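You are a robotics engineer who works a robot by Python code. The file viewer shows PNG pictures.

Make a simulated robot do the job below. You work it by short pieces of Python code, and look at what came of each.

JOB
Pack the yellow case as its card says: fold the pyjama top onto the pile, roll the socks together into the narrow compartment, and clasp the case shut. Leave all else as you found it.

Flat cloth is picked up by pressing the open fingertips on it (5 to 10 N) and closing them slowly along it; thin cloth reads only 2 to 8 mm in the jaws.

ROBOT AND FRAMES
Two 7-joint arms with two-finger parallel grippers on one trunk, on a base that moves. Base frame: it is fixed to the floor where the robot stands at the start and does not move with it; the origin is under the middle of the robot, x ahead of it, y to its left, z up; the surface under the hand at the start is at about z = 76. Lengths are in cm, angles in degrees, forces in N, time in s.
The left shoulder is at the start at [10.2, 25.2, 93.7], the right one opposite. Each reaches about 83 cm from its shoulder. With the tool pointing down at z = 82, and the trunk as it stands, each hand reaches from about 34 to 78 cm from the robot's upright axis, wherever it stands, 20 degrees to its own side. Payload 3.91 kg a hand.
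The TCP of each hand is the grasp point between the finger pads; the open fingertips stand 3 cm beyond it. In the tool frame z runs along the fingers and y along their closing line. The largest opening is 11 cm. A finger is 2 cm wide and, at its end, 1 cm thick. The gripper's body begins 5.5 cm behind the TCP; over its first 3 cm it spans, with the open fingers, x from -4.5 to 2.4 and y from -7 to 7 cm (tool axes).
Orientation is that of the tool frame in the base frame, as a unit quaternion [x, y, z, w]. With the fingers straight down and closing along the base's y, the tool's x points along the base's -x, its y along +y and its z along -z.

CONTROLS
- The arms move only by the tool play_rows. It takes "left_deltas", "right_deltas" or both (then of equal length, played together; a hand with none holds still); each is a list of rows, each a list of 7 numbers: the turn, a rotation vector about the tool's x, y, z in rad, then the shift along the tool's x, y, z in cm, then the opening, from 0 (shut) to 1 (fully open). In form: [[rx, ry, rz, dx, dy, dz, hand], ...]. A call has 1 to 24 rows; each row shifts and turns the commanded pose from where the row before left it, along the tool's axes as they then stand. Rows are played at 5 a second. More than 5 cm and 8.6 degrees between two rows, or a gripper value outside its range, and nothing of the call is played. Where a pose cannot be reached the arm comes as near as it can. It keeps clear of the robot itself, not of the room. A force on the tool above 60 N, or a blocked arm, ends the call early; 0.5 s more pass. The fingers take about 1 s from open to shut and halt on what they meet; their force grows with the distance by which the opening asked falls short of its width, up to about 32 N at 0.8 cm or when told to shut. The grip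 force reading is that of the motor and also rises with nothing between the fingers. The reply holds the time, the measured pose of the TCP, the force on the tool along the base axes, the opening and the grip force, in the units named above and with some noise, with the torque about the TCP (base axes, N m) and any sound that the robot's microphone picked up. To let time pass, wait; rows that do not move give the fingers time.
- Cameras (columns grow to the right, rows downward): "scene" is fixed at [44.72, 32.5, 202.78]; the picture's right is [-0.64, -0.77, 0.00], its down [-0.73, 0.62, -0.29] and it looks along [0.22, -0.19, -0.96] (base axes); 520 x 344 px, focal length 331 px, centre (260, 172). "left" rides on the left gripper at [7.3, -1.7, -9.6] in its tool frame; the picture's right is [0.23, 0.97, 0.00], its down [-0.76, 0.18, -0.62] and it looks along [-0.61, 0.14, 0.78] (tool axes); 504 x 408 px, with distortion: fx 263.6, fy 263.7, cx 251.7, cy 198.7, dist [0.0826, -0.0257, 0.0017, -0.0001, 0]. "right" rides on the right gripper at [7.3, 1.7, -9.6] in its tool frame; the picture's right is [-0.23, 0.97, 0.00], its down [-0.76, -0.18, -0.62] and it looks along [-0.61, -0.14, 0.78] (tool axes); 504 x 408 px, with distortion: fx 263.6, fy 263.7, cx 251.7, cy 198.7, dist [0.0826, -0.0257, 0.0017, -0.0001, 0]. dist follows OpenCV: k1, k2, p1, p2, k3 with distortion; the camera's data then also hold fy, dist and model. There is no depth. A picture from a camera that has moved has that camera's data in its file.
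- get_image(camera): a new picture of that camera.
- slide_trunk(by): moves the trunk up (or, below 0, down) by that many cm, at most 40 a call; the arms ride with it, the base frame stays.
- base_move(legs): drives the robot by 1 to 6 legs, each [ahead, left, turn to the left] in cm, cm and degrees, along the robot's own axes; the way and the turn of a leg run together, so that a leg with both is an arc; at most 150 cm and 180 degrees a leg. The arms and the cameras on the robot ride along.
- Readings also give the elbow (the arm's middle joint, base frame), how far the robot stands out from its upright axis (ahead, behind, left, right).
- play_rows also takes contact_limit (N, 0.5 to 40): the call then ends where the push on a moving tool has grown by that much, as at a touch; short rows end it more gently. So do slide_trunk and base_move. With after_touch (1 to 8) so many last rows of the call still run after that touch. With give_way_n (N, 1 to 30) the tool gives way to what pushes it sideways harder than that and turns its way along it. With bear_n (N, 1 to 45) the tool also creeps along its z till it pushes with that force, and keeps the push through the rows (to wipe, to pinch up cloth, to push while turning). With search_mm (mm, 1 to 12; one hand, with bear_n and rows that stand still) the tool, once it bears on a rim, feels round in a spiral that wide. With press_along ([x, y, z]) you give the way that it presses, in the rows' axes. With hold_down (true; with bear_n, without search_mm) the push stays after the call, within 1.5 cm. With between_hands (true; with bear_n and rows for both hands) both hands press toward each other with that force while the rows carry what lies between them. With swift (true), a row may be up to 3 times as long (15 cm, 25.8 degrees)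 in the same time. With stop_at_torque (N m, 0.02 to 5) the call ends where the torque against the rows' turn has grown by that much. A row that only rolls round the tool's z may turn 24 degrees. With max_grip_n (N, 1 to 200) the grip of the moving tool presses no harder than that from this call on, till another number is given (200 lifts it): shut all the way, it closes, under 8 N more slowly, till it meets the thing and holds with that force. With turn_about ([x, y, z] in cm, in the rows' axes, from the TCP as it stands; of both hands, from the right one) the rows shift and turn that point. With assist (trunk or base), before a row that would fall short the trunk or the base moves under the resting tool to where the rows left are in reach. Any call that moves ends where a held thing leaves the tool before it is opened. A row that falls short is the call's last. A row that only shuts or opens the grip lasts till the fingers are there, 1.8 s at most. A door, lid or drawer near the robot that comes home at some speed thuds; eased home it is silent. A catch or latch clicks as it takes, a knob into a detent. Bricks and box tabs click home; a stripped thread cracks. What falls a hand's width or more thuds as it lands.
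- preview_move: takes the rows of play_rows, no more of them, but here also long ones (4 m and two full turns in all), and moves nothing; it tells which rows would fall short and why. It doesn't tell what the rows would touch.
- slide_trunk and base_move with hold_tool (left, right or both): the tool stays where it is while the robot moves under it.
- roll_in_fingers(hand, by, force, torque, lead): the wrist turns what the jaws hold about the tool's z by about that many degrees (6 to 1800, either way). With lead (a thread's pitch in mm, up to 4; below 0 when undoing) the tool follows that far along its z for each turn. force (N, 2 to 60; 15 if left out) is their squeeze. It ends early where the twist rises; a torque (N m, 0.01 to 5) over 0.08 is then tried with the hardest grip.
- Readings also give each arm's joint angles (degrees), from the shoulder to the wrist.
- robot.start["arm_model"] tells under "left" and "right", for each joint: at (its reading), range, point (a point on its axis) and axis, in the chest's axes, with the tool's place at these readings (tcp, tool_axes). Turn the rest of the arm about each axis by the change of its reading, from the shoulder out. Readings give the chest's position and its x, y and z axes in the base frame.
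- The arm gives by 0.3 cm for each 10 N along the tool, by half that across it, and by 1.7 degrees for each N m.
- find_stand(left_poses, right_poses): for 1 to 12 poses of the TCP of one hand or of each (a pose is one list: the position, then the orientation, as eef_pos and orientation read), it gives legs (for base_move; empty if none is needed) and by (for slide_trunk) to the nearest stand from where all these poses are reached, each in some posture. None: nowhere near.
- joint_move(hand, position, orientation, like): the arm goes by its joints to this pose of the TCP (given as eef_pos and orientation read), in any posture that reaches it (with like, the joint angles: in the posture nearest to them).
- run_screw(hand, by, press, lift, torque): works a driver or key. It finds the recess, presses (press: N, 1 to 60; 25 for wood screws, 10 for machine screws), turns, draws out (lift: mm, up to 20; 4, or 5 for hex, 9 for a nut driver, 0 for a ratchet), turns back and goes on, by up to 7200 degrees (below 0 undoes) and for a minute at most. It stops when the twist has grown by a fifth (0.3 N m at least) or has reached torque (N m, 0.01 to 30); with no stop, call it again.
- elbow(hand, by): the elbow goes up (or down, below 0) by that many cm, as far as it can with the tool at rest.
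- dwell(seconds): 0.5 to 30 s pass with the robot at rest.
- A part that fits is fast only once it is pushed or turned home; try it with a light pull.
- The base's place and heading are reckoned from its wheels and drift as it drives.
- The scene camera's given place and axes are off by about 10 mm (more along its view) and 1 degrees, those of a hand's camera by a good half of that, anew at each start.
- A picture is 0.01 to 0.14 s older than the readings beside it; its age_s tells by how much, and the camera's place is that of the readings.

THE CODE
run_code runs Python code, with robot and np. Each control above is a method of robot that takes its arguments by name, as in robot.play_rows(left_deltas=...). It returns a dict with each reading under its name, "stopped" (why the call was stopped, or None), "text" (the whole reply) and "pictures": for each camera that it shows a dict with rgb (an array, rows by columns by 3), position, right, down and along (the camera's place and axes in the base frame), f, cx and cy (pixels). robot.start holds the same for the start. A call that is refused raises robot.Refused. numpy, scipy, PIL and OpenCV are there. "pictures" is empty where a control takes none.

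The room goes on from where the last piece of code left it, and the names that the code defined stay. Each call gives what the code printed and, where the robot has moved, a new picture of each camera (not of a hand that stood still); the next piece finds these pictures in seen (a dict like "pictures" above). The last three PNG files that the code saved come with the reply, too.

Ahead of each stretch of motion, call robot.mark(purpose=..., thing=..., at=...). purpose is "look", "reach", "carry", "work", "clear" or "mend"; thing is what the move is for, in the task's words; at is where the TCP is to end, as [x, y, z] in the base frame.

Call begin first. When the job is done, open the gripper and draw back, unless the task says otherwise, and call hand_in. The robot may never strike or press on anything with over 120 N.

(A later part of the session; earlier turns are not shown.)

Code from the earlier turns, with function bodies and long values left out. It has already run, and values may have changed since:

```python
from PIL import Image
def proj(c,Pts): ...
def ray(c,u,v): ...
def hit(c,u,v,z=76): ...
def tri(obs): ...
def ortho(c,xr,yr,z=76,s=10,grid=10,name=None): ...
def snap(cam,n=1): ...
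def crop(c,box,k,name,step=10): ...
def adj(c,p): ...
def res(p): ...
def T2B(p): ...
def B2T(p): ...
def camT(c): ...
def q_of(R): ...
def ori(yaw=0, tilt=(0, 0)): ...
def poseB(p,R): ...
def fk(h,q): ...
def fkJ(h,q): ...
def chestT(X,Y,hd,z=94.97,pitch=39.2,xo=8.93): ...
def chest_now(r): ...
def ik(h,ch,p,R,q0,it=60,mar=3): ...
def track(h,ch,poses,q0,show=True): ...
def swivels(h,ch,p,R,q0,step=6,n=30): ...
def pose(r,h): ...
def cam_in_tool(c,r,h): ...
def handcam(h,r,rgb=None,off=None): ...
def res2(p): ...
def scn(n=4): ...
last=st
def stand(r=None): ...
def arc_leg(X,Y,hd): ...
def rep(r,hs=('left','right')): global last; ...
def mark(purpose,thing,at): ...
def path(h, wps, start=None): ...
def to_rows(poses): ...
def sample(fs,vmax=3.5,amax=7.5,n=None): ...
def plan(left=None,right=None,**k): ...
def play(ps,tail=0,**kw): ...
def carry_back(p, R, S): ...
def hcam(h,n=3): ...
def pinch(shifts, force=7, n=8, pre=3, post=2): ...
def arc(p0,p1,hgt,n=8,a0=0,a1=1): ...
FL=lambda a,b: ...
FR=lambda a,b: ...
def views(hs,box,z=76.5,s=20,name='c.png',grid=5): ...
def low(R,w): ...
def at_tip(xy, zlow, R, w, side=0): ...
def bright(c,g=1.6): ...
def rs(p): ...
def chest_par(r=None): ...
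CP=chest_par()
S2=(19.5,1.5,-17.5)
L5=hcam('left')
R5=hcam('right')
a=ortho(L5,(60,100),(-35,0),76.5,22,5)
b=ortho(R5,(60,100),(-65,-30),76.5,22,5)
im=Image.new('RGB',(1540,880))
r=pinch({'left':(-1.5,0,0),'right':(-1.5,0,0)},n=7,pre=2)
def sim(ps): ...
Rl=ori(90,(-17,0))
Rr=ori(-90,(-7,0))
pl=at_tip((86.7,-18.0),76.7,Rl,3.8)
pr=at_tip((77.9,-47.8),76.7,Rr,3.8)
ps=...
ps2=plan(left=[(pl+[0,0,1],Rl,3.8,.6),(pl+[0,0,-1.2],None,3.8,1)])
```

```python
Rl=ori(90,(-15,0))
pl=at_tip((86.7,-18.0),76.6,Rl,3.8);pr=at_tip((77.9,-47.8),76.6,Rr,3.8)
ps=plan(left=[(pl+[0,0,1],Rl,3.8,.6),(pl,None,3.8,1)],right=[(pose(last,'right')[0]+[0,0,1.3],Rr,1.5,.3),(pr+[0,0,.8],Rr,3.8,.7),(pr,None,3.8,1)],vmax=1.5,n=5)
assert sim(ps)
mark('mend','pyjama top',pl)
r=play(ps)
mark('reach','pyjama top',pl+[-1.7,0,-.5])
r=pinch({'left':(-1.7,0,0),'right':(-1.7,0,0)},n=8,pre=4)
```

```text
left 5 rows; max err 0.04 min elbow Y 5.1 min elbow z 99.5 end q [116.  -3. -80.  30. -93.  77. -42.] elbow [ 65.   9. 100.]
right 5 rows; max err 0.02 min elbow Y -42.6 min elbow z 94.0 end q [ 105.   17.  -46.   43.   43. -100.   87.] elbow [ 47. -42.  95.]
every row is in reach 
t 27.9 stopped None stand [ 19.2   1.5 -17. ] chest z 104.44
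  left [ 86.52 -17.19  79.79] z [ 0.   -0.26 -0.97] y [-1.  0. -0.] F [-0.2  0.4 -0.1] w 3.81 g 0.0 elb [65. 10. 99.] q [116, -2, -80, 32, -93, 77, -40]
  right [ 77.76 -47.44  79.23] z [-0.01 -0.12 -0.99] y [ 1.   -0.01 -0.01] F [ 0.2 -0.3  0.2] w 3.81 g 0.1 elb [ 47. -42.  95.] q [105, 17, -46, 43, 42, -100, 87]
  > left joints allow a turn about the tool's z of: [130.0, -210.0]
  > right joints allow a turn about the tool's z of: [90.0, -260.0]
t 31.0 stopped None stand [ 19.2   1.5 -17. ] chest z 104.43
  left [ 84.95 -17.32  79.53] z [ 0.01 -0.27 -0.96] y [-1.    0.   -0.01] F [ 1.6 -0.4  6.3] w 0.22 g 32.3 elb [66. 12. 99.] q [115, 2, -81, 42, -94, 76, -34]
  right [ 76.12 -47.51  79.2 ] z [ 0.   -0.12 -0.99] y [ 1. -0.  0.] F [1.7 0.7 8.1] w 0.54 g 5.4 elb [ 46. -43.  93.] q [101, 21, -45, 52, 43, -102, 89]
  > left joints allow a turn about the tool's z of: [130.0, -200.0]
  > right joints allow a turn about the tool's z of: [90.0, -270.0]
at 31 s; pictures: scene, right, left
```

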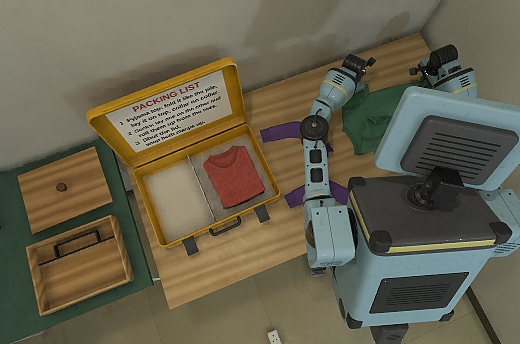

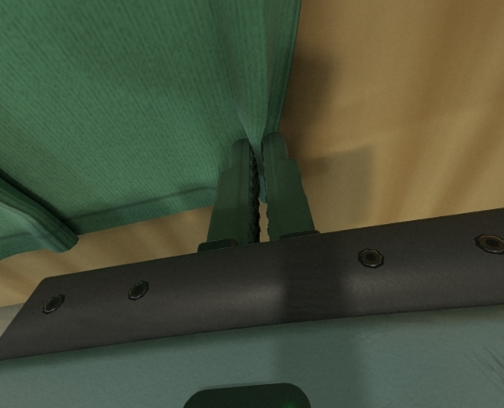

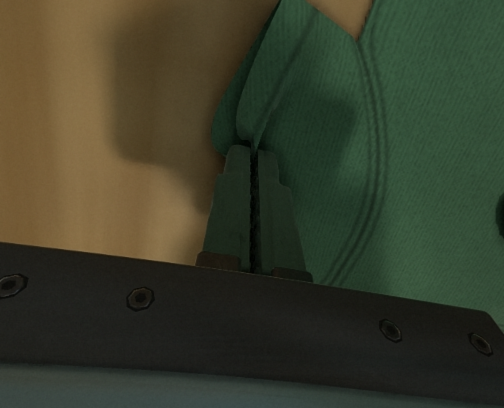

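```python
def tipof(h):
    p,R=pose(last,h); return p+R.apply([0,0,3])
def tp(t,R): return np.array(t,float)-R.apply([0,0,3])
tL0=tipof('left');tR0=tipof('right'); print(tL0,tR0)
def FL(a,b):
    o=[]
    for p,s in arc(tL0,(62.8,-18.2,79.0),9,6,a,b):
        R=ori(90,(-15+9*s,-30*s)); o.append((tp(p,R),R,0))
    return o
def FR(a,b):
    o=[]
    for p,s in arc(tR0,(71.2,-47.9,77.5),2.6,6,a,b):
        R=ori(-90,(-7-5*s,0)); o.append((tp(p,R),R,0))
    return o
ps=plan(left=FL(0,1),right=FR(0,1),vmax=1.8); assert sim(ps)
ps=plan(left=FL(0,.6),right=FR(0,.6),vmax=1.8)
mark('work','pyjama top',(62,-18,81.6))
r=play(ps)
```

```text
[ 84.97688244 -18.12000061  76.63964794] [ 76.13412858 -47.88405926  76.22353089]
left 19 rows; max err 0.02 min elbow Y 11.2 min elbow z 98.8 end q [ 124.    1.  -99.  106. -121.   93.   34.] elbow [ 66.  11. 103.]
right 19 rows; max err 0.00 min elbow Y -46.7 min elbow z 90.7 end q [  95.   29.  -44.   74.   43. -111.   97.] elbow [ 42. -47.  91.]
every row is in reach 
t 33.7 stopped None stand [ 19.2   1.5 -17. ] chest z 104.43
  left [ 69.59 -17.79  89.3 ] z [ 0.3  -0.16 -0.94] y [-0.95 -0.02 -0.3 ] F [0.1 0.  0.2] w 0.22 g 32.2 elb [ 67.  16. 105.] q [127, 9, -87, 94, -106, 88, 11]
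  right [ 72.9  -47.47  82.07] z [-0.01 -0.17 -0.99] y [ 1.   -0.   -0.01] F [-0.6  0.5  0.3] w 0.51 g 5.2 elb [ 43. -46.  92.] q [99, 26, -44, 67, 43, -111, 94]
  > left joints allow a turn about the tool's z of: [180.0, -170.0]
  > right joints allow a turn about the tool's z of: [80.0, -270.0]
at 34 s; pictures: scene, right, left
```

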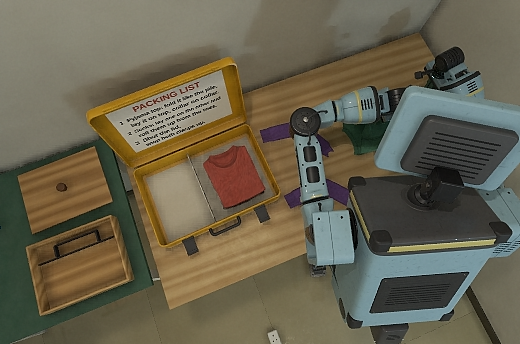

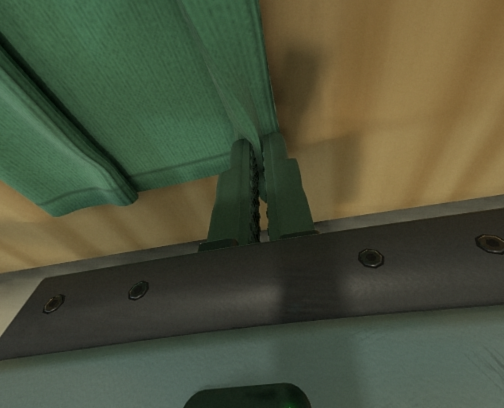

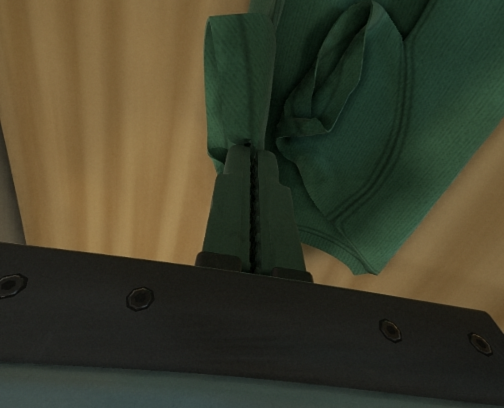

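```python
ps=plan(left=FL(.6,1),right=FR(.6,1),vmax=1.8)
r=play(ps)
cs=views(['scene','left','right'],((48,80),(-58,0)),77,16)
```

```text
t 36.0 stopped None stand [ 19.2   1.5 -17. ] chest z 104.43
  left [ 61.25 -17.97  81.54] z [ 0.5  -0.1  -0.86] y [-0.87 -0.03 -0.5 ] F [-0.4 -0.1  0.7] w 0.22 g 32.0 elb [ 66.  11. 102.] q [123, 1, -98, 106, -122, 94, 34]
  right [ 71.17 -47.22  80.44] z [-0.   -0.21 -0.98] y [ 1.  0. -0.] F [-0.3  0.   0.4] w 0.51 g 5.3 elb [ 42. -47.  90.] q [95, 29, -44, 74, 42, -111, 97]
  > left joints allow a turn about the tool's z of: [210.0, -160.0]
  > right joints allow a turn about the tool's z of: [80.0, -280.0]
at 36 s; pictures: scene, right, left, c.png
```

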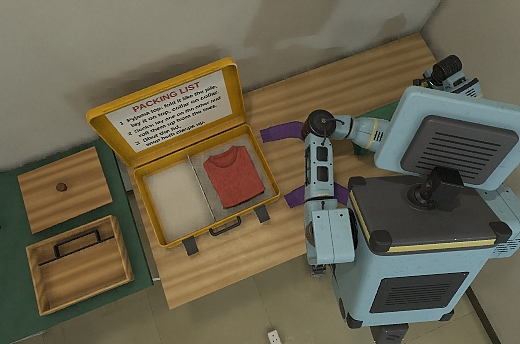

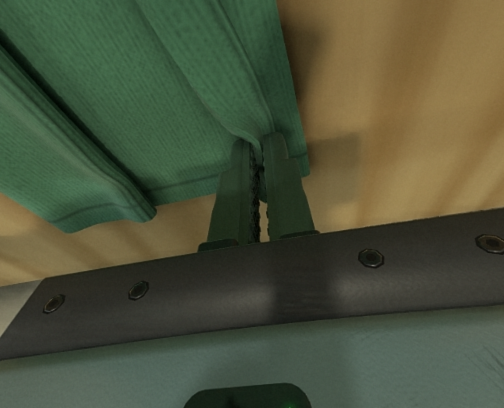

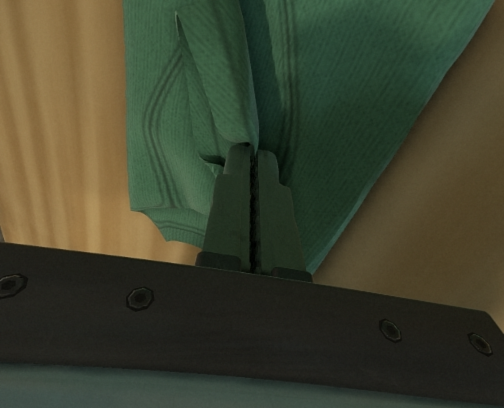

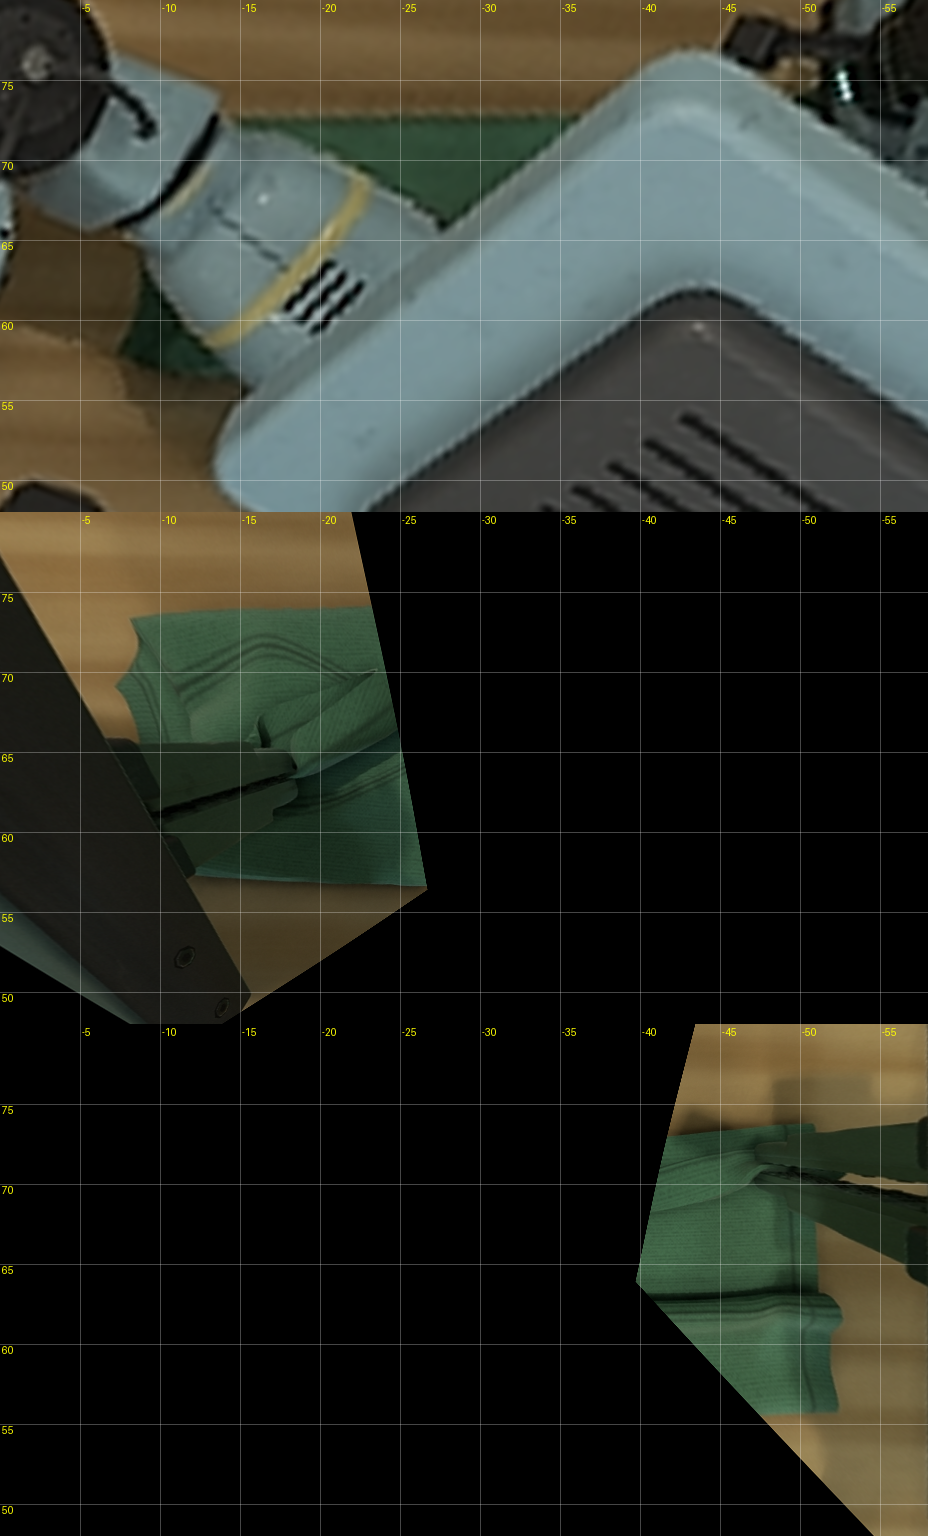

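```python
Rl=ori(90,(-6,-12));Rl2=ori(90,(-6,6));Rr=ori(-90,(-15,0))
ps=plan(left=[(at_tip((62.6,-18.6),78.5,Rl,2.5,-1),Rl,2.5,.25),(at_tip((57.6,-19.3),78.2,Rl2,2.5,-1),Rl2,2.5,.6),(at_tip((58,-18),88,Rl2,2.5,-1),ori(90,(-10,-5)),3,1)],
        right=[(at_tip((71.2,-47.9),77.2,Rr,2.8,1),Rr,2.8,.25),(at_tip((66.6,-47.9),77.1,Rr,2.8,1),Rr,2.8,.6),(at_tip((69,-47.5),84,Rr,2.8,1),ori(-90,(-18,-8)),3,1)],vmax=1.6); ok=sim(ps)
```

```text
left 12 rows; max err 0.03 min elbow Y 11.1 min elbow z 98.5 end q [125.   6. -80. 106. -95.  93.  26.] elbow [ 67.  14. 104.]
right 12 rows; max err 0.02 min elbow Y -51.6 min elbow z 90.2 end q [ 100.   41.  -52.   94.   52. -112.  109.] elbow [ 38. -51.  94.]
every row is in reach
at 36 s; pictures: scene
```

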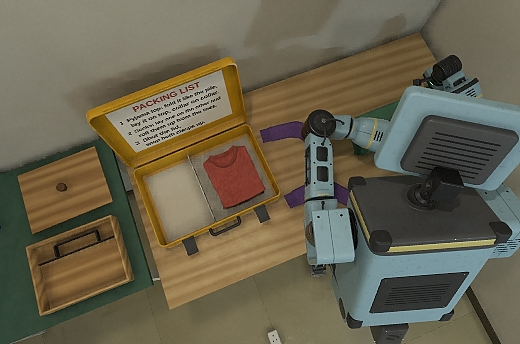

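```python
Rr=ori(-90,(-17,0));Rr2=ori(-90,(-24,4))
ps=plan(left=[(at_tip((62.6,-18.6),78.5,Rl,2.5,-1),Rl,2.5,.25),(at_tip((57.6,-19.3),78.2,Rl2,2.5,-1),Rl2,2.5,.6),(at_tip((58,-18),88,Rl2,2.5,-1),ori(90,(-10,-5)),3,1)],
        right=[(at_tip((71.2,-47.9),77.2,Rr,2.4,1),Rr,2.4,.25),(at_tip((66.8,-47.9),77.1,Rr2,2.4,1),Rr2,2.4,.6),((69,-44,87),ori(-90,(-20,0)),3,1)],vmax=1.6); assert sim(ps)
o=track('right',chest_now(last),[(p,R) for p,R,w in ps['right']],last['right_joint angles'],False); ymin=min(x[2][3][1] for x in o)
assert ymin>-50.6
mark('work','pyjama top',(58,-18,81))
r=play(ps)
cs=views(['left','right'],((48,80),(-58,0)),77,20)
```

```text
left 12 rows; max err 0.03 min elbow Y 11.1 min elbow z 98.6 end q [125.   6. -80. 106. -95.  93.  26.] elbow [ 67.  14. 104.]
right 12 rows; max err 0.02 min elbow Y -51.0 min elbow z 90.3 end q [ 112.   37.  -70.   86.   61. -112.  114.] elbow [ 41. -50.  99.]
every row is in reach 
Traceback (most recent call last):
  File "code36", line 6, in <module>
    assert ymin>-50.6
           ^^^^^^^^^^
AssertionError
at 36 s; pictures: scene
```

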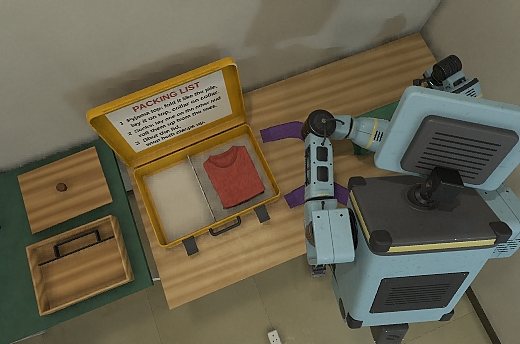

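```python
for x,pp in zip(o,ps['right']): print(pp[0].round(1),x[0].round(0),x[2][3].round(1))
for S in[(13,2,-17),(13,3,-10),(15,5,-8),(16,6,-12)]:
    ch=chestT(*S,**CP); print(S)
    q=track('right',ch,[((63,-44,84),ori(-90,(-20,0))),((64,-47,84),ori(-45,(-8,0))),((64.7,-48.7,79.3),ori(0,(0,0))),((64.7,-46,89),ori(0,(-10,0))),((64.7,-32,97),ori(0,(-20,-10))),((64.7,-18,92),ori(0,(-25,-15))),((64.7,-11,82),ori(0,(-30,-15))),((58.5,-10,82),ori(0,(0,-15)))],last['right_joint angles'])
    track('left',ch,[((60,-10,90),ori(120)),((70.7,-10,80),ori(180,(0,8)))],last['left_joint angles'])
```

```text
[ 71.2 -47.2  80.4] [  95.   29.  -44.   74.   42. -111.   97.] [ 41.7 -46.6  90.4]
[ 70.9 -47.1  80.4] [  94.   29.  -44.   76.   41. -112.   98.] [ 41.5 -46.7  90.3]
[ 70.3 -47.1  80.4] [  94.   31.  -47.   78.   42. -112.  100.] [ 41.  -47.3  90.5]
[ 69.3 -47.   80.3] [  96.   33.  -52.   81.   44. -112.  103.] [ 40.4 -48.3  91.3]
[ 67.7 -46.9  80.3] [  98.   37.  -58.   85.   48. -112.  107.] [ 39.5 -49.6  92.4]
[ 66.3 -46.8  80.4] [ 101.   39.  -64.   89.   52. -112.  111.] [ 38.8 -50.7  93.6]
[ 65.9 -46.4  80.7] [ 102.   40.  -67.   90.   53. -112.  113.] [ 38.8 -51.   94.4]
[ 66.2 -46.   81.8] [ 104.   40.  -67.   90.   55. -112.  114.] [ 39. -51.  95.]
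[ 66.7 -45.6  82.9] [ 105.   40.  -67.   90.   56. -112.  114.] [ 39.4 -50.9  95.7]
[ 67.1 -45.2  83.9] [ 107.   39.  -68.   90.   58. -112.  114.] [ 39.8 -50.8  96.5]
[ 67.7 -44.8  84.9] [ 109.   38.  -69.   89.   59. -112.  115.] [ 40.3 -50.6  97.2]
[ 68.3 -44.4  86. ] [ 111.   38.  -69.   88.   60. -112.  115.] [ 40.8 -50.3  98. ]
[ 69. -44.  87.] [ 112.   37.  -70.   86.   61. -112.  114.] [ 41.4 -50.   98.7]
(13, 2, -17)
right [ 63 -44  84] err 0.0 [ 107.   35.  -66.   84.   55. -111.  112.] elbow [ 35. -49.  96.] wrist [ 63. -38. 102.]
right [ 64 -47  84] err 0.0 [ 110.   38.  -67.   75.   68. -103.   59.] elbow [ 34. -50.  98.] wrist [ 64. -44. 103.]
right [ 64.7 -48.7  79.3] err 0.0 [108.  38. -69.  65.  74. -95.   7.] elbow [ 34. -50.  97.] wrist [ 65. -49.  98.]
right [ 64.7 -46.   89. ] err 0.0 [ 118.   36.  -71.   74.   71. -106.   16.] elbow [ 35. -49. 101.] wrist [ 65. -43. 108.]
right [ 64.7 -32.   97. ] err 0.0 [ 128.   27.  -77.   90.   71. -112.   40.] elbow [ 39. -45. 106.] wrist [ 61. -26. 115.]
right [ 64.7 -18.   92. ] err 0.0 [ 126.    9.  -84.   91.   67. -112.   59.] elbow [ 44. -36. 105.] wrist [ 60. -10. 109.]
right [ 64.7 -11.   82. ] err 0.0 [ 118.   -4.  -93.   82.   59. -109.   65.] elbow [ 46. -29. 100.] wrist [60. -2. 98.]
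right [ 58.5 -10.   82. ] err 0.0 [110.  13. -80. 107.  64. -95.  73.] elbow [ 43. -38.  96.] wrist [ 54. -10. 100.]
left [ 60 -10  90] err 0.0 [123.  16. -79.  97. -90. 101.  38.] elbow [ 61.  20. 103.] wrist [ 60. -10. 109.]
left [ 70.7 -10.   80. ] err 0.0 [115.  12. -82.  67. -93.  94.  71.] elbow [61. 18. 98.] wrist [ 73. -10.  99.]
(13, 3, -10)
right [ 63 -44  84] err 0.0 [ 103.   48.  -62.   92.   58. -111.  114.] elbow [ 35. -50.  96.] wrist [ 63. -38. 102.]
right [ 64 -47  84] err 0.0 [ 106.   51.  -63.   83.   69. -103.   61.] elbow [ 34. -51.  98.] wrist [ 64. -44. 103.]
right [ 64.7 -48.7  79.3] err 0.0 [104.  51. -65.  74.  76. -95.   9.] elbow [ 34. -51.  97.] wrist [ 65. -49.  98.]
right [ 64.7 -46.   89. ] err 0.0 [ 114.   49.  -67.   82.   71. -108.   18.] elbow [ 36. -50. 100.] wrist [ 65. -43. 108.]
right [ 64.7 -32.   97. ] err 0.0 [ 131.   39.  -81.   98.   76. -111.   44.] elbow [ 40. -47. 107.] wrist [ 61. -26. 115.]
right [ 64.7 -18.   92. ] err 0.0 [ 128.   21.  -86.  100.   71. -112.   64.] elbow [ 46. -38. 106.] wrist [ 60. -10. 109.]
right [ 64.7 -11.   82. ] err 0.0 [ 120.    7.  -95.   92.   63. -109.   72.] elbow [ 49. -30. 101.] wrist [60. -2. 98.]
right [ 58.5 -10.   82. ] err 0.0 [112.  25. -83. 115.  67. -94.  78.] elbow [ 45. -40.  97.] wrist [ 54. -10. 100.]
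left [ 60 -10  90] err 0.0 [123.   5. -80.  87. -91. 100.  32.] elbow [ 58.  20. 104.] wrist [ 60. -10. 109.]
left [ 70.7 -10.   80. ] err 0.0 [116.  -3. -83.  50. -94.  94.  63.] elbow [57. 16. 99.] wrist [ 73. -10.  99.]
(15, 5, -8)
right [ 63 -44  84] err 0.0 [  98.   55.  -57.   98.   58. -112.  113.] elbow [ 35. -49.  96.] wrist [ 63. -38. 102.]
right [ 64 -47  84] err 0.0 [ 102.   58.  -58.   88.   70. -104.   60.] elbow [ 34. -50.  97.] wrist [ 64. -44. 103.]
right [ 64.7 -48.7  79.3] err 0.0 [ 99.  58. -61.  79.  76. -95.   8.] elbow [ 34. -50.  96.] wrist [ 65. -49.  98.]
right [ 64.7 -46.   89. ] err 0.0 [ 110.   56.  -61.   87.   71. -109.   17.] elbow [ 36. -50. 100.] wrist [ 65. -43. 108.]
right [ 64.7 -32.   97. ] err 0.0 [ 135.   48.  -85.  105.   79. -109.   45.] elbow [ 40. -47. 108.] wrist [ 61. -26. 115.]
right [ 64.7 -18.   92. ] err 0.0 [ 131.   28.  -89.  108.   74. -111.   67.] elbow [ 48. -38. 107.] wrist [ 60. -10. 109.]
right [ 64.7 -11.   82. ] err 0.0 [ 122.   14.  -98.  101.   66. -109.   77.] elbow [ 51. -31. 102.] wrist [60. -2. 98.]
right [ 58.5 -10.   82. ] err 0.0 [115.  32. -86. 123.  68. -91.  82.] elbow [ 47. -40.  99.] wrist [ 54. -10. 100.]
left [ 60 -10  90] err 0.0 [123.  -2. -79.  84. -92. 101.  33.] elbow [ 59.  20. 103.] wrist [ 60. -10. 109.]
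left [ 70.7 -10.   80. ] err 0.0 [116.  -9. -82.  47. -95.  94.  64.] elbow [57. 16. 99.] wrist [ 73. -10.  99.]
(16, 6, -12)
right [ 63 -44  84] err 0.0 [ 101.   51.  -60.   95.   57. -111.  111.] elbow [ 35. -48.  96.] wrist [ 63. -38. 102.]
right [ 64 -47  84] err 0.0 [ 104.   53.  -61.   84.   69. -104.   58.] elbow [ 34. -49.  97.] wrist [ 64. -44. 103.]
right [ 64.7 -48.7  79.3] err 0.0 [102.  53. -63.  75.  75. -95.   6.] elbow [ 34. -49.  96.] wrist [ 65. -49.  98.]
right [ 64.7 -46.   89. ] err 0.0 [ 112.   52.  -64.   84.   71. -108.   15.] elbow [ 35. -49. 100.] wrist [ 65. -43. 108.]
right [ 64.7 -32.   97. ] err 0.0 [ 130.   43.  -79.  103.   76. -111.   42.] elbow [ 40. -46. 107.] wrist [ 61. -26. 115.]
right [ 64.7 -18.   92. ] err 0.0 [ 129.   25.  -87.  107.   72. -112.   65.] elbow [ 47. -38. 106.] wrist [ 60. -10. 109.]
right [ 64.7 -11.   82. ] err 0.0 [ 121.   11.  -96.  100.   64. -110.   74.] elbow [ 50. -31. 101.] wrist [60. -2. 98.]
right [ 58.5 -10.   82. ] err 0.0 [113.  29. -84. 121.  67. -93.  79.] elbow [ 45. -40.  98.] wrist [ 54. -10. 100.]
left [ 60 -10  90] err 0.0 [123.   2. -79.  88. -92. 101.  38.] elbow [ 61.  20. 103.] wrist [ 60. -10. 109.]
left [ 70.7 -10.   80. ] err 0.0 [115.  -2. -82.  57. -95.  95.  71.] elbow [60. 18. 98.] wrist [ 73. -10.  99.]
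at 36 s; pictures: none, as the robot has not moved
```

```python
Rr=ori(-90,(-17,-3));Rr2=ori(-90,(-22,0))
ps=plan(left=[(at_tip((62.6,-18.6),78.5,Rl,2.5,-1),Rl,2.5,.25),(at_tip((57.6,-19.3),78.2,Rl2,2.5,-1),Rl2,2.5,.6),(at_tip((58,-18),88,Rl2,2.5,-1),ori(90,(-10,-5)),3,1)],
        right=[(at_tip((71.2,-47.9),77.2,Rr,2.2,1),Rr,2.2,.25),(at_tip((67.3,-47.9),77.1,Rr2,2.2,1),Rr2,2.2,.6),((70,-45,86),ori(-80,(-16,0)),3,1)],vmax=1.6); assert sim(ps)
o=track('right',chest_now(last),[(p,R) for p,R,w in ps['right']],last['right_joint angles'],False); ymin=min(x[2][3][1] for x in o)
assert ymin>-50.8
mark('work','pyjama top',(58,-18,81))
r=play(ps)
cs=views(['left','right'],((48,80),(-58,0)),77,20)
```

```text
left 12 rows; max err 0.03 min elbow Y 11.1 min elbow z 98.6 end q [125.   6. -80. 106. -95.  93.  26.] elbow [ 67.  14. 104.]
right 12 rows; max err 0.04 min elbow Y -50.8 min elbow z 89.7 end q [ 108.   35.  -62.   82.   58. -112.   99.] elbow [ 42. -49.  97.]
every row is in reach 
t 39.0 stopped None stand [ 19.2   1.5 -17. ] chest z 104.46
  left [ 57.15 -17.63  91.32] z [ 0.08 -0.18 -0.98] y [-1.   -0.01 -0.08] F [0.2 0.2 0.3] w 3.07 g 0.0 elb [ 67.  14. 105.] q [125, 6, -80, 106, -95, 92, 26]
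  right [ 70.02 -45.02  85.96] z [ 0.   -0.28 -0.96] y [ 0.99  0.16 -0.04] F [-0.7  0.2 -0.7] w 2.91 g 0.0 elb [ 42. -50.  97.] q [110, 36, -65, 82, 60, -110, 100]
  > left joints allow a turn about the tool's z of: [190.0, -150.0]
  > right joints allow a turn about the tool's z of: [70.0, -270.0]
at 39 s; pictures: scene, right, left, c.png
```

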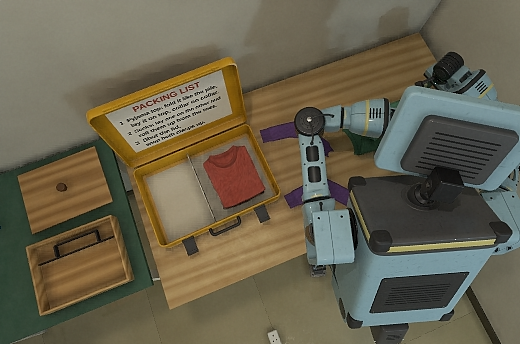

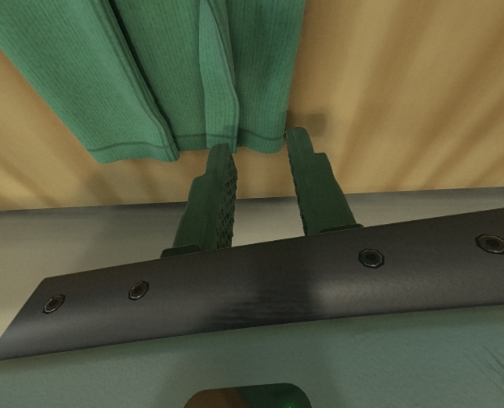

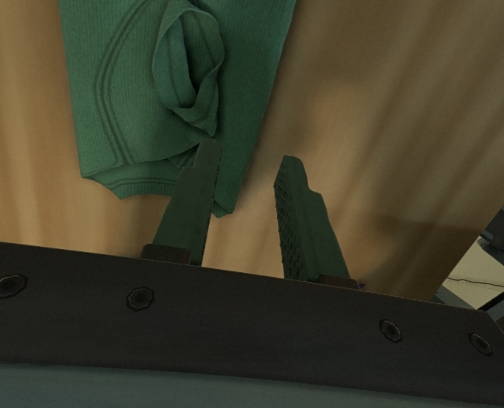

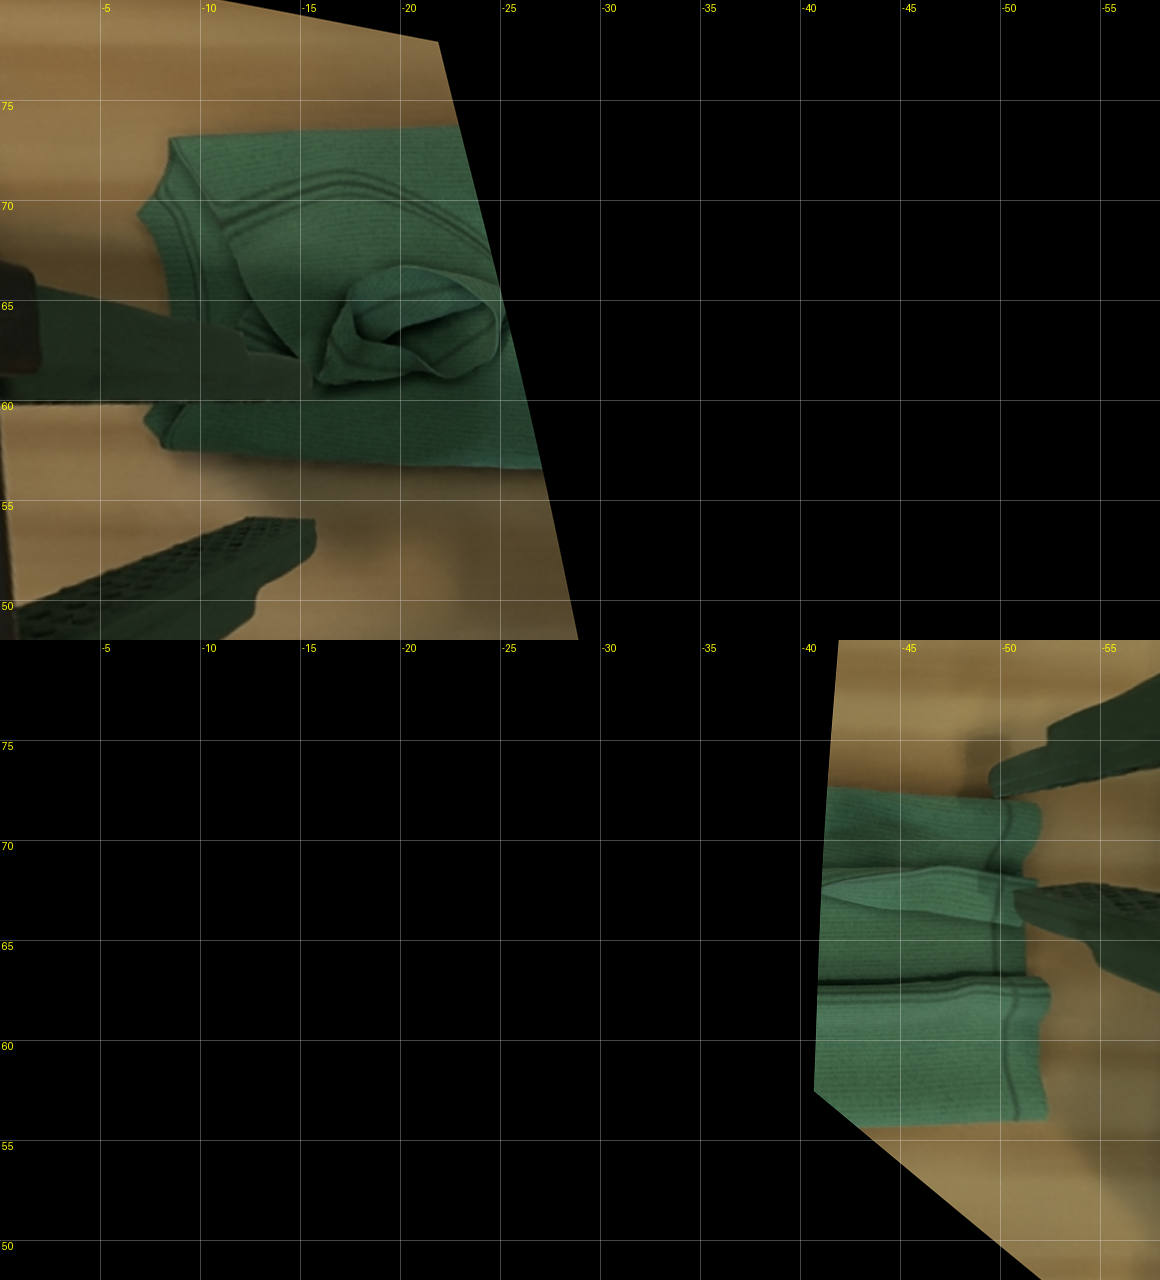

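```python
L6,R6=cs
S3=(14,7,-15)
mark('reach','pyjama top',(64.7,-48.5,79.3))
r=robot.base_move(legs=[arc_leg(*S3)]); rep(r)
L7=hcam('left');R7=hcam('right');S7=scn()
a=crop(bright(L6,1.5),(40,0,320,230),4,None);b=crop(bright(L7,1.5),(0,0,280,230),4,None)
im=Image.new('RGB',(1120,1840));im.paste(a,(0,0));im.paste(b,(0,920));im.save('c.png')
crop(bright(S7,1.3),(320,70,460,180),8,'b.png',0)
```

```text
t 40.4 stopped None stand [ 14.5   7.  -15.1] chest z 104.47
  left [ 52.6  -10.85  91.35] z [ 0.09 -0.17 -0.98] y [-1.   -0.04 -0.09] F [-0.1  0.4  0.1] w 3.07 g 0.0 elb [ 61.  21. 105.] q [126, 6, -80, 106, -95, 92, 26]
  right [ 66.4  -37.75  86.02] z [ 0.01 -0.28 -0.96] y [ 0.98  0.19 -0.04] F [-0.4  0.4  0.1] w 2.91 g 0.0 elb [ 38. -43.  97.] q [110, 36, -65, 82, 60, -110, 100]
at 40 s; pictures: scene, right, left, c.png, b.png
```

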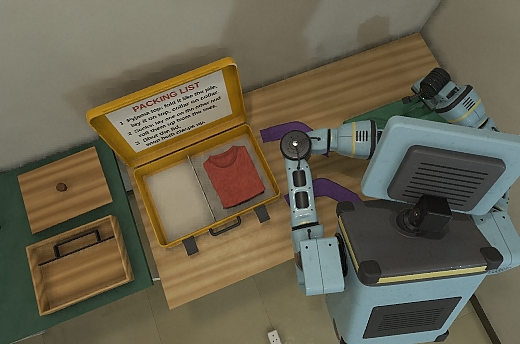

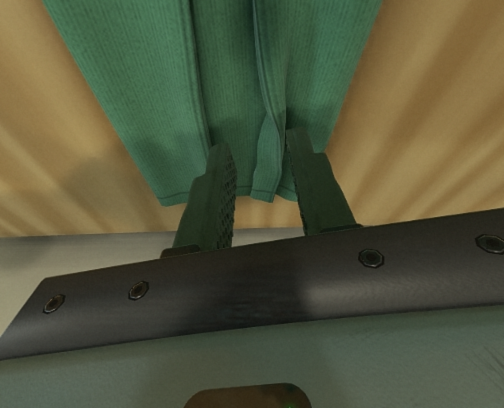

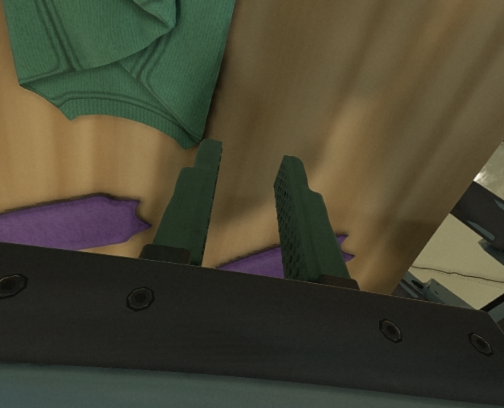

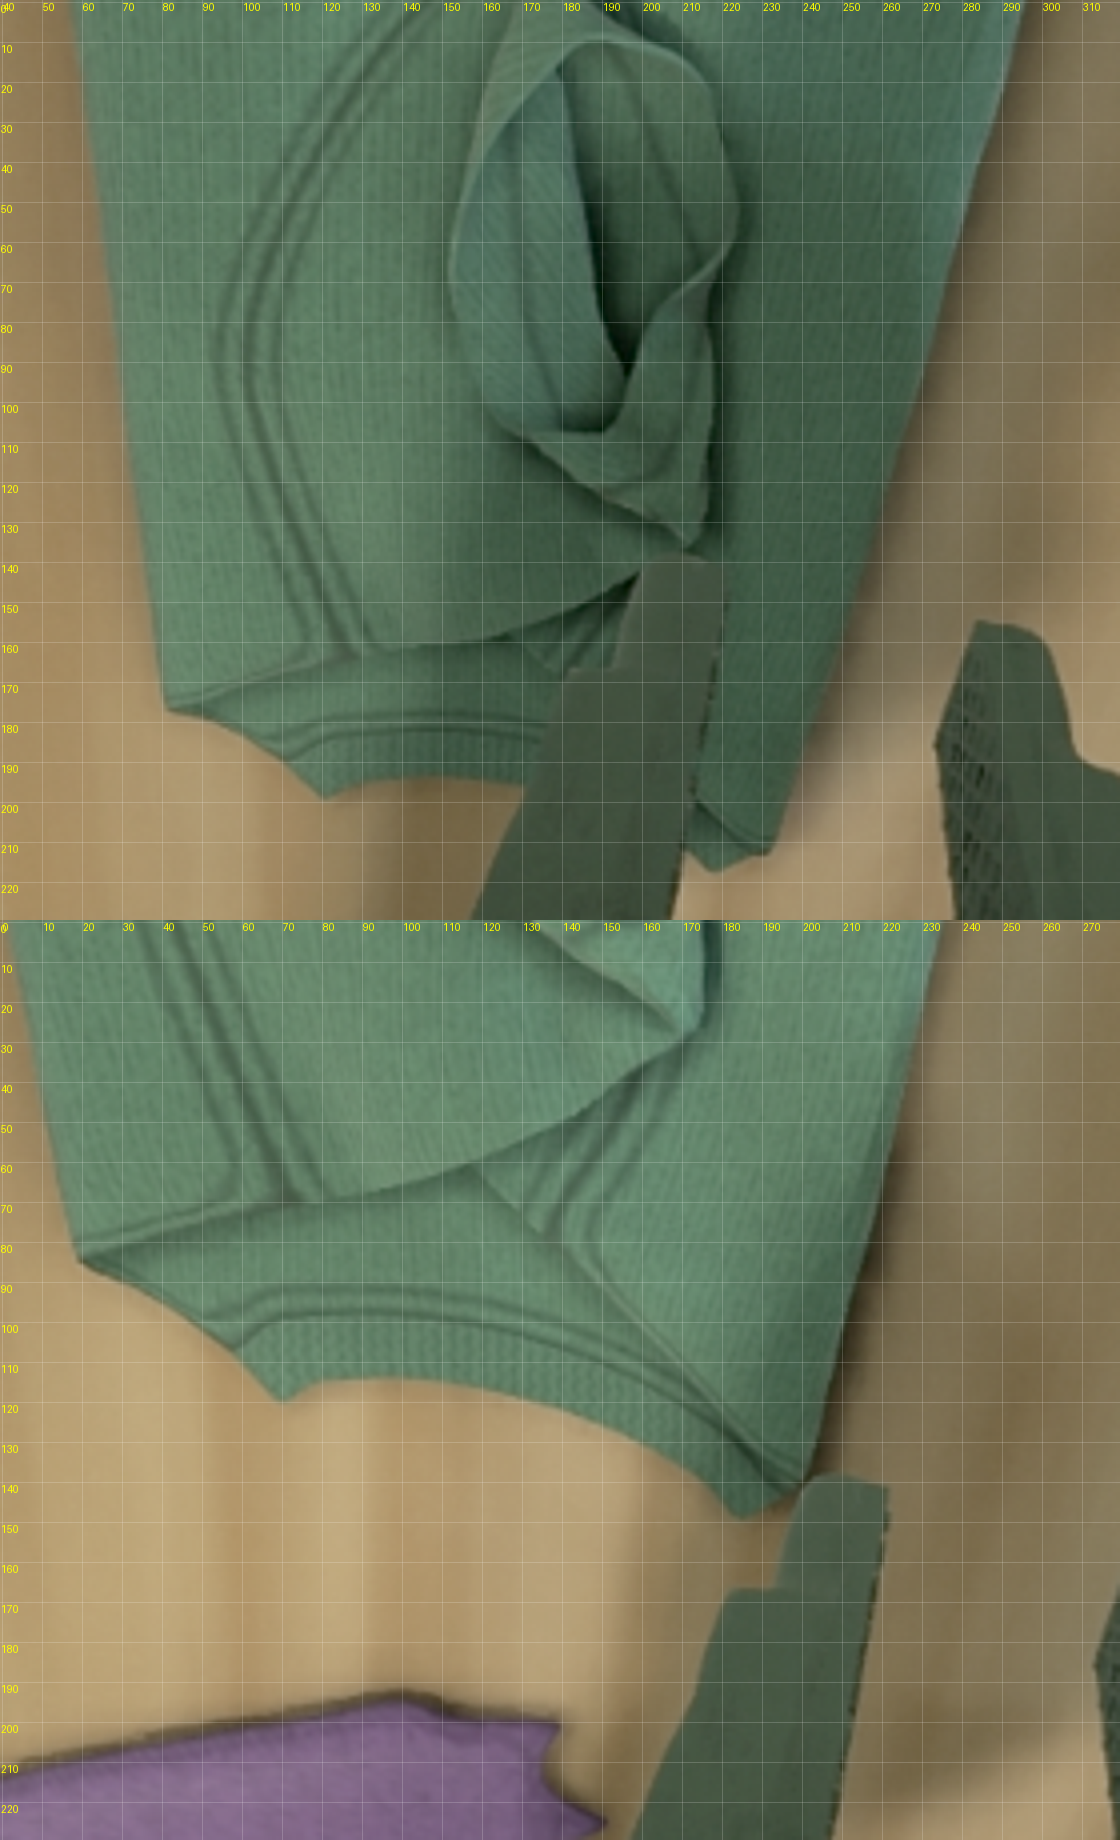

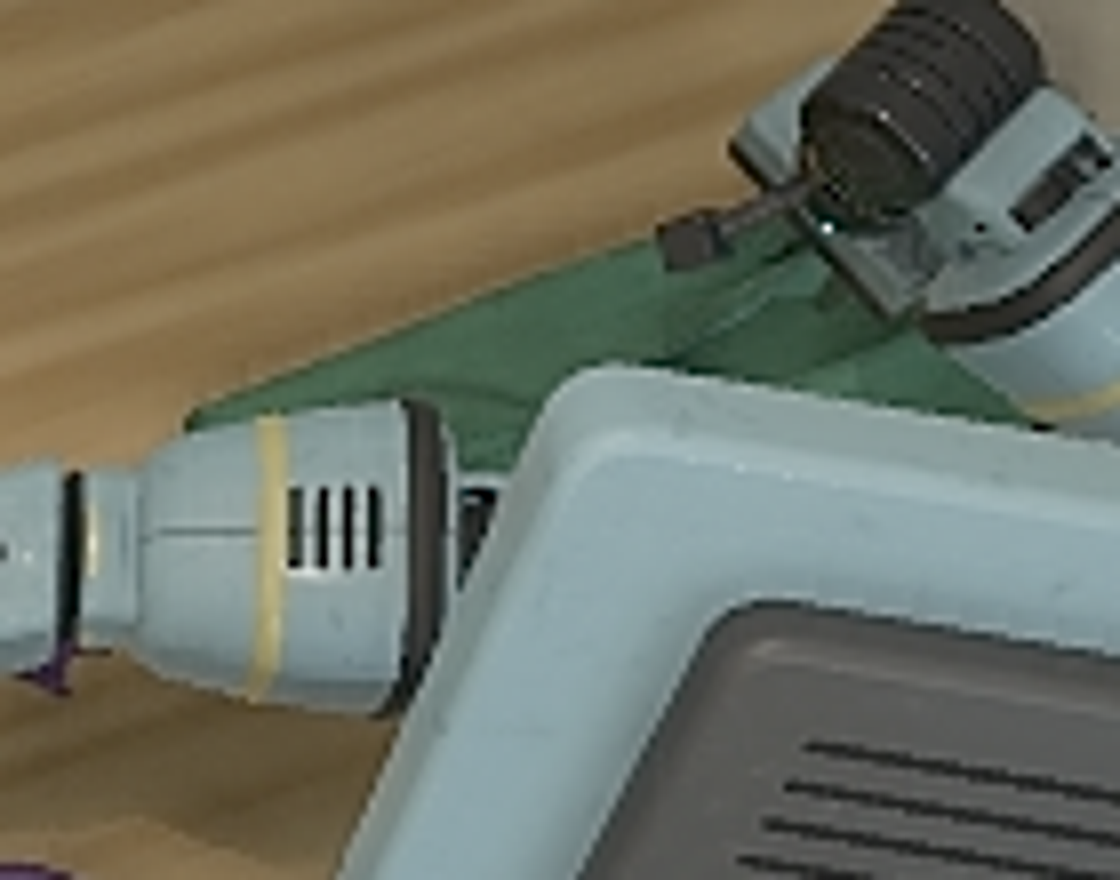

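```python
for nm,a,b in[('collar far',(120.5,199),(69,120)),('collar near',(218,217),(185,149)),('corner far',(81,176.5),(18.5,85)),('sleeve tip',(210,137),(171,28)),('seam',(126,163),(72,70)),('cuff kink',(186,121),(146,9))]:
    p,e=tri([(L6,*a),(L7,*b)]); print(nm,p.round(1),np.round(e,2))
for nm,a,b in[('hem near corner',(100,163),(163,206)),('hem near flap',(176,161),(217,205)),('hem far corner',(281,151),(296,202))]:
    p,e=tri([(R6,*a),(R7,*b)]); print(nm,p.round(1),np.round(e,2))
ortho(R7,(50,80),(-58,-28),77,28,5,'a.png')
ortho(L7,(48,80),(-22,10),76.8,28,5,'b.png')
crop(bright(R6,1.3),(60,0,340,200),4,'c.png')
```

```text
collar far [69.7 -6.3 76.3] [0.02 0.02]
collar near [59.  -6.5 75.8] [0.01 0.01]
corner far [73.2 -8.4 76.9] [0.01 0.01]
sleeve tip [ 60.9 -16.1  78.1] [0.16 0.16]
seam [ 69.  -10.9  76.5] [0. 0.]
cuff kink [ 63.3 -16.7  77. ] [0.26 0.26]
hem near corner [ 56.3 -52.2  77.2] [0.05 0.05]
hem near flap [ 62.1 -53.7  76.1] [0.27 0.27]
hem far corner [ 71.4 -52.5  76.7] [0.63 0.63]
at 40 s; pictures: a.png, b.png, c.png
```

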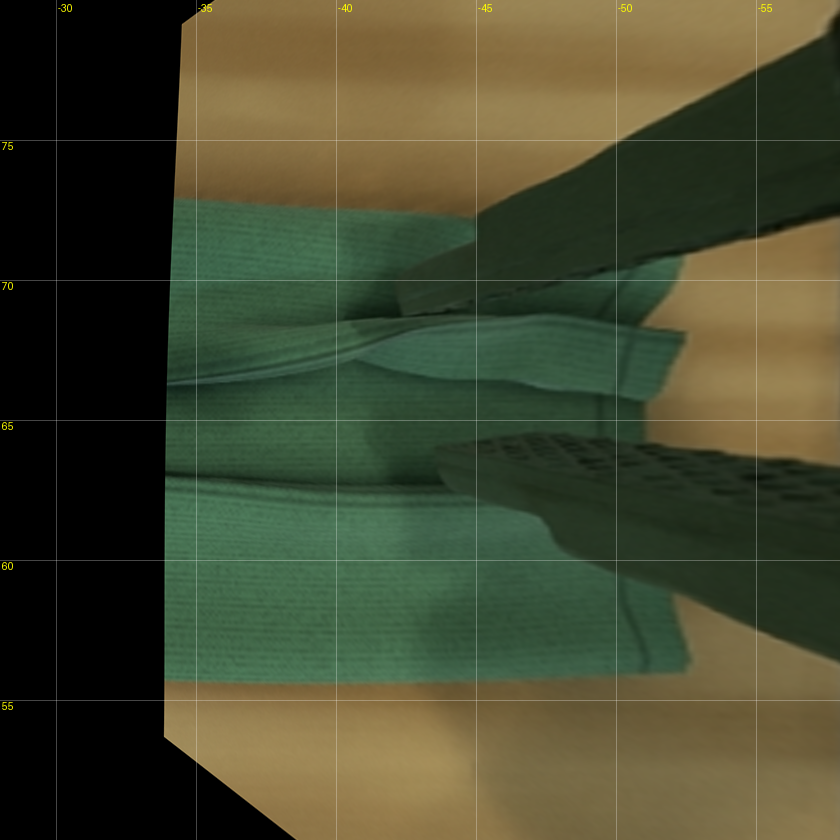

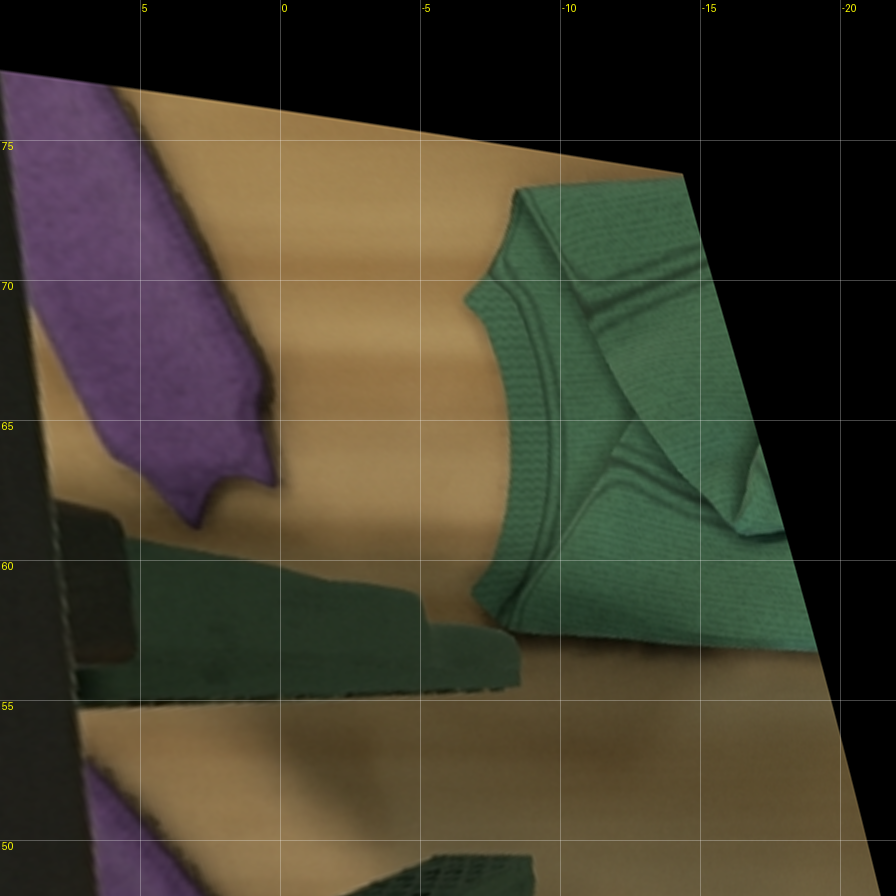

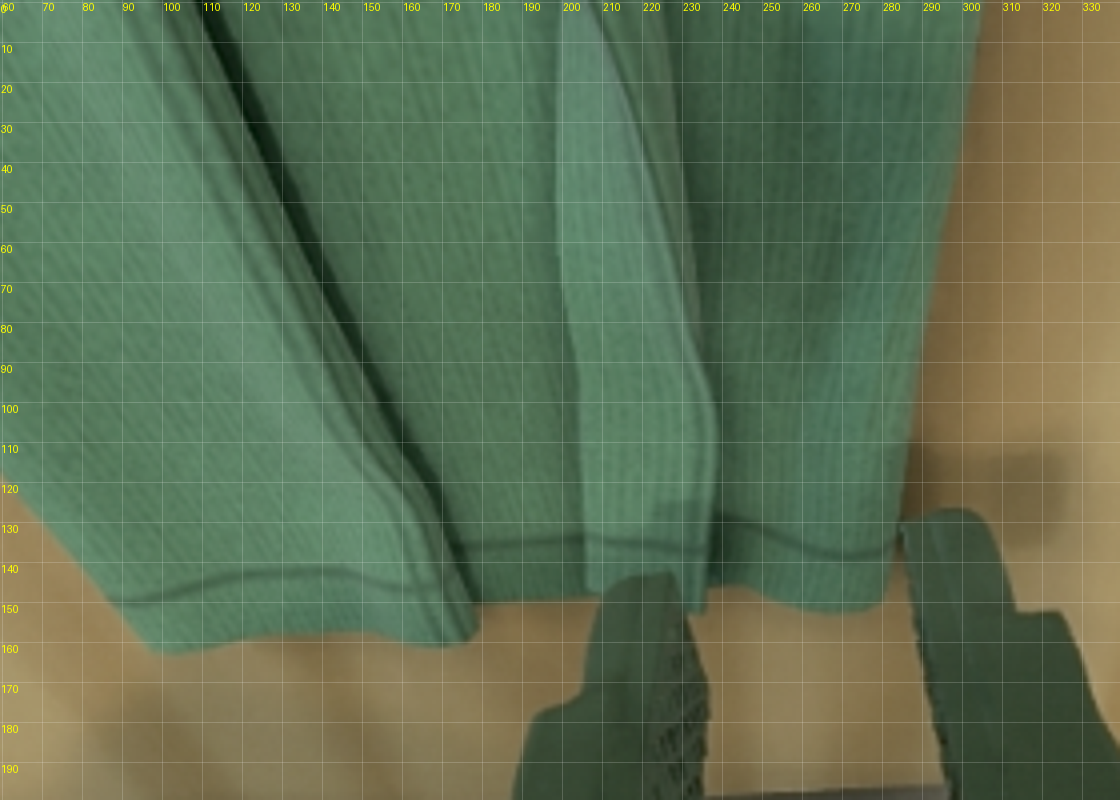

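```python
Rr=ori(0,(3,0))
pr=at_tip((64.15,-49.5),76.9,Rr,4.0)
ps=plan(left=[((66,-2,94),ori(135),4,.55),((76,6,94),ori(175,(0,5)),5,1)],right=[((64.6,-46,85.5),ori(-35,(-6,0)),4,.55),(pr+[0,0,3],Rr,4,1)]); ok=sim(ps)
assert ok
mark('reach','pyjama top',pr)
r=play(ps)
cs=views(['right'],((50,80),(-60,-35)),76.6,30)
```

```text
left 12 rows; max err 0.00 min elbow Y 21.1 min elbow z 104.8 end q [128.  24. -80.  73. -85. 105.  60.] elbow [ 62.  32. 106.]
right 12 rows; max err 0.00 min elbow Y -47.2 min elbow z 97.6 end q [110.  46. -65.  62.  78. -98.  -1.] elbow [ 34. -47.  98.]
every row is in reach 
t 43.2 stopped None stand [ 14.5   7.  -15.1] chest z 104.47
  left [75.99  6.03 93.94] z [-0.09  0.   -1.  ] y [-0.08 -1.    0.  ] F [0.  0.  0.2] w 4.96 g 0.1 elb [ 62.  32. 107.] q [129, 24, -82, 73, -84, 104, 60]
  right [ 64.17 -49.67  82.98] z [-0.    0.06 -1.  ] y [-0.    1.    0.06] F [0.5 0.4 0. ] w 3.9 g 0.2 elb [ 34. -47.  99.] q [111, 46, -68, 62, 79, -97, -1]
  > left joints allow a turn about the tool's z of: [230.0, -110.0]
  > right joints allow a turn about the tool's z of: [170.0, -170.0]
at 43 s; pictures: scene, right, left, c.png
```

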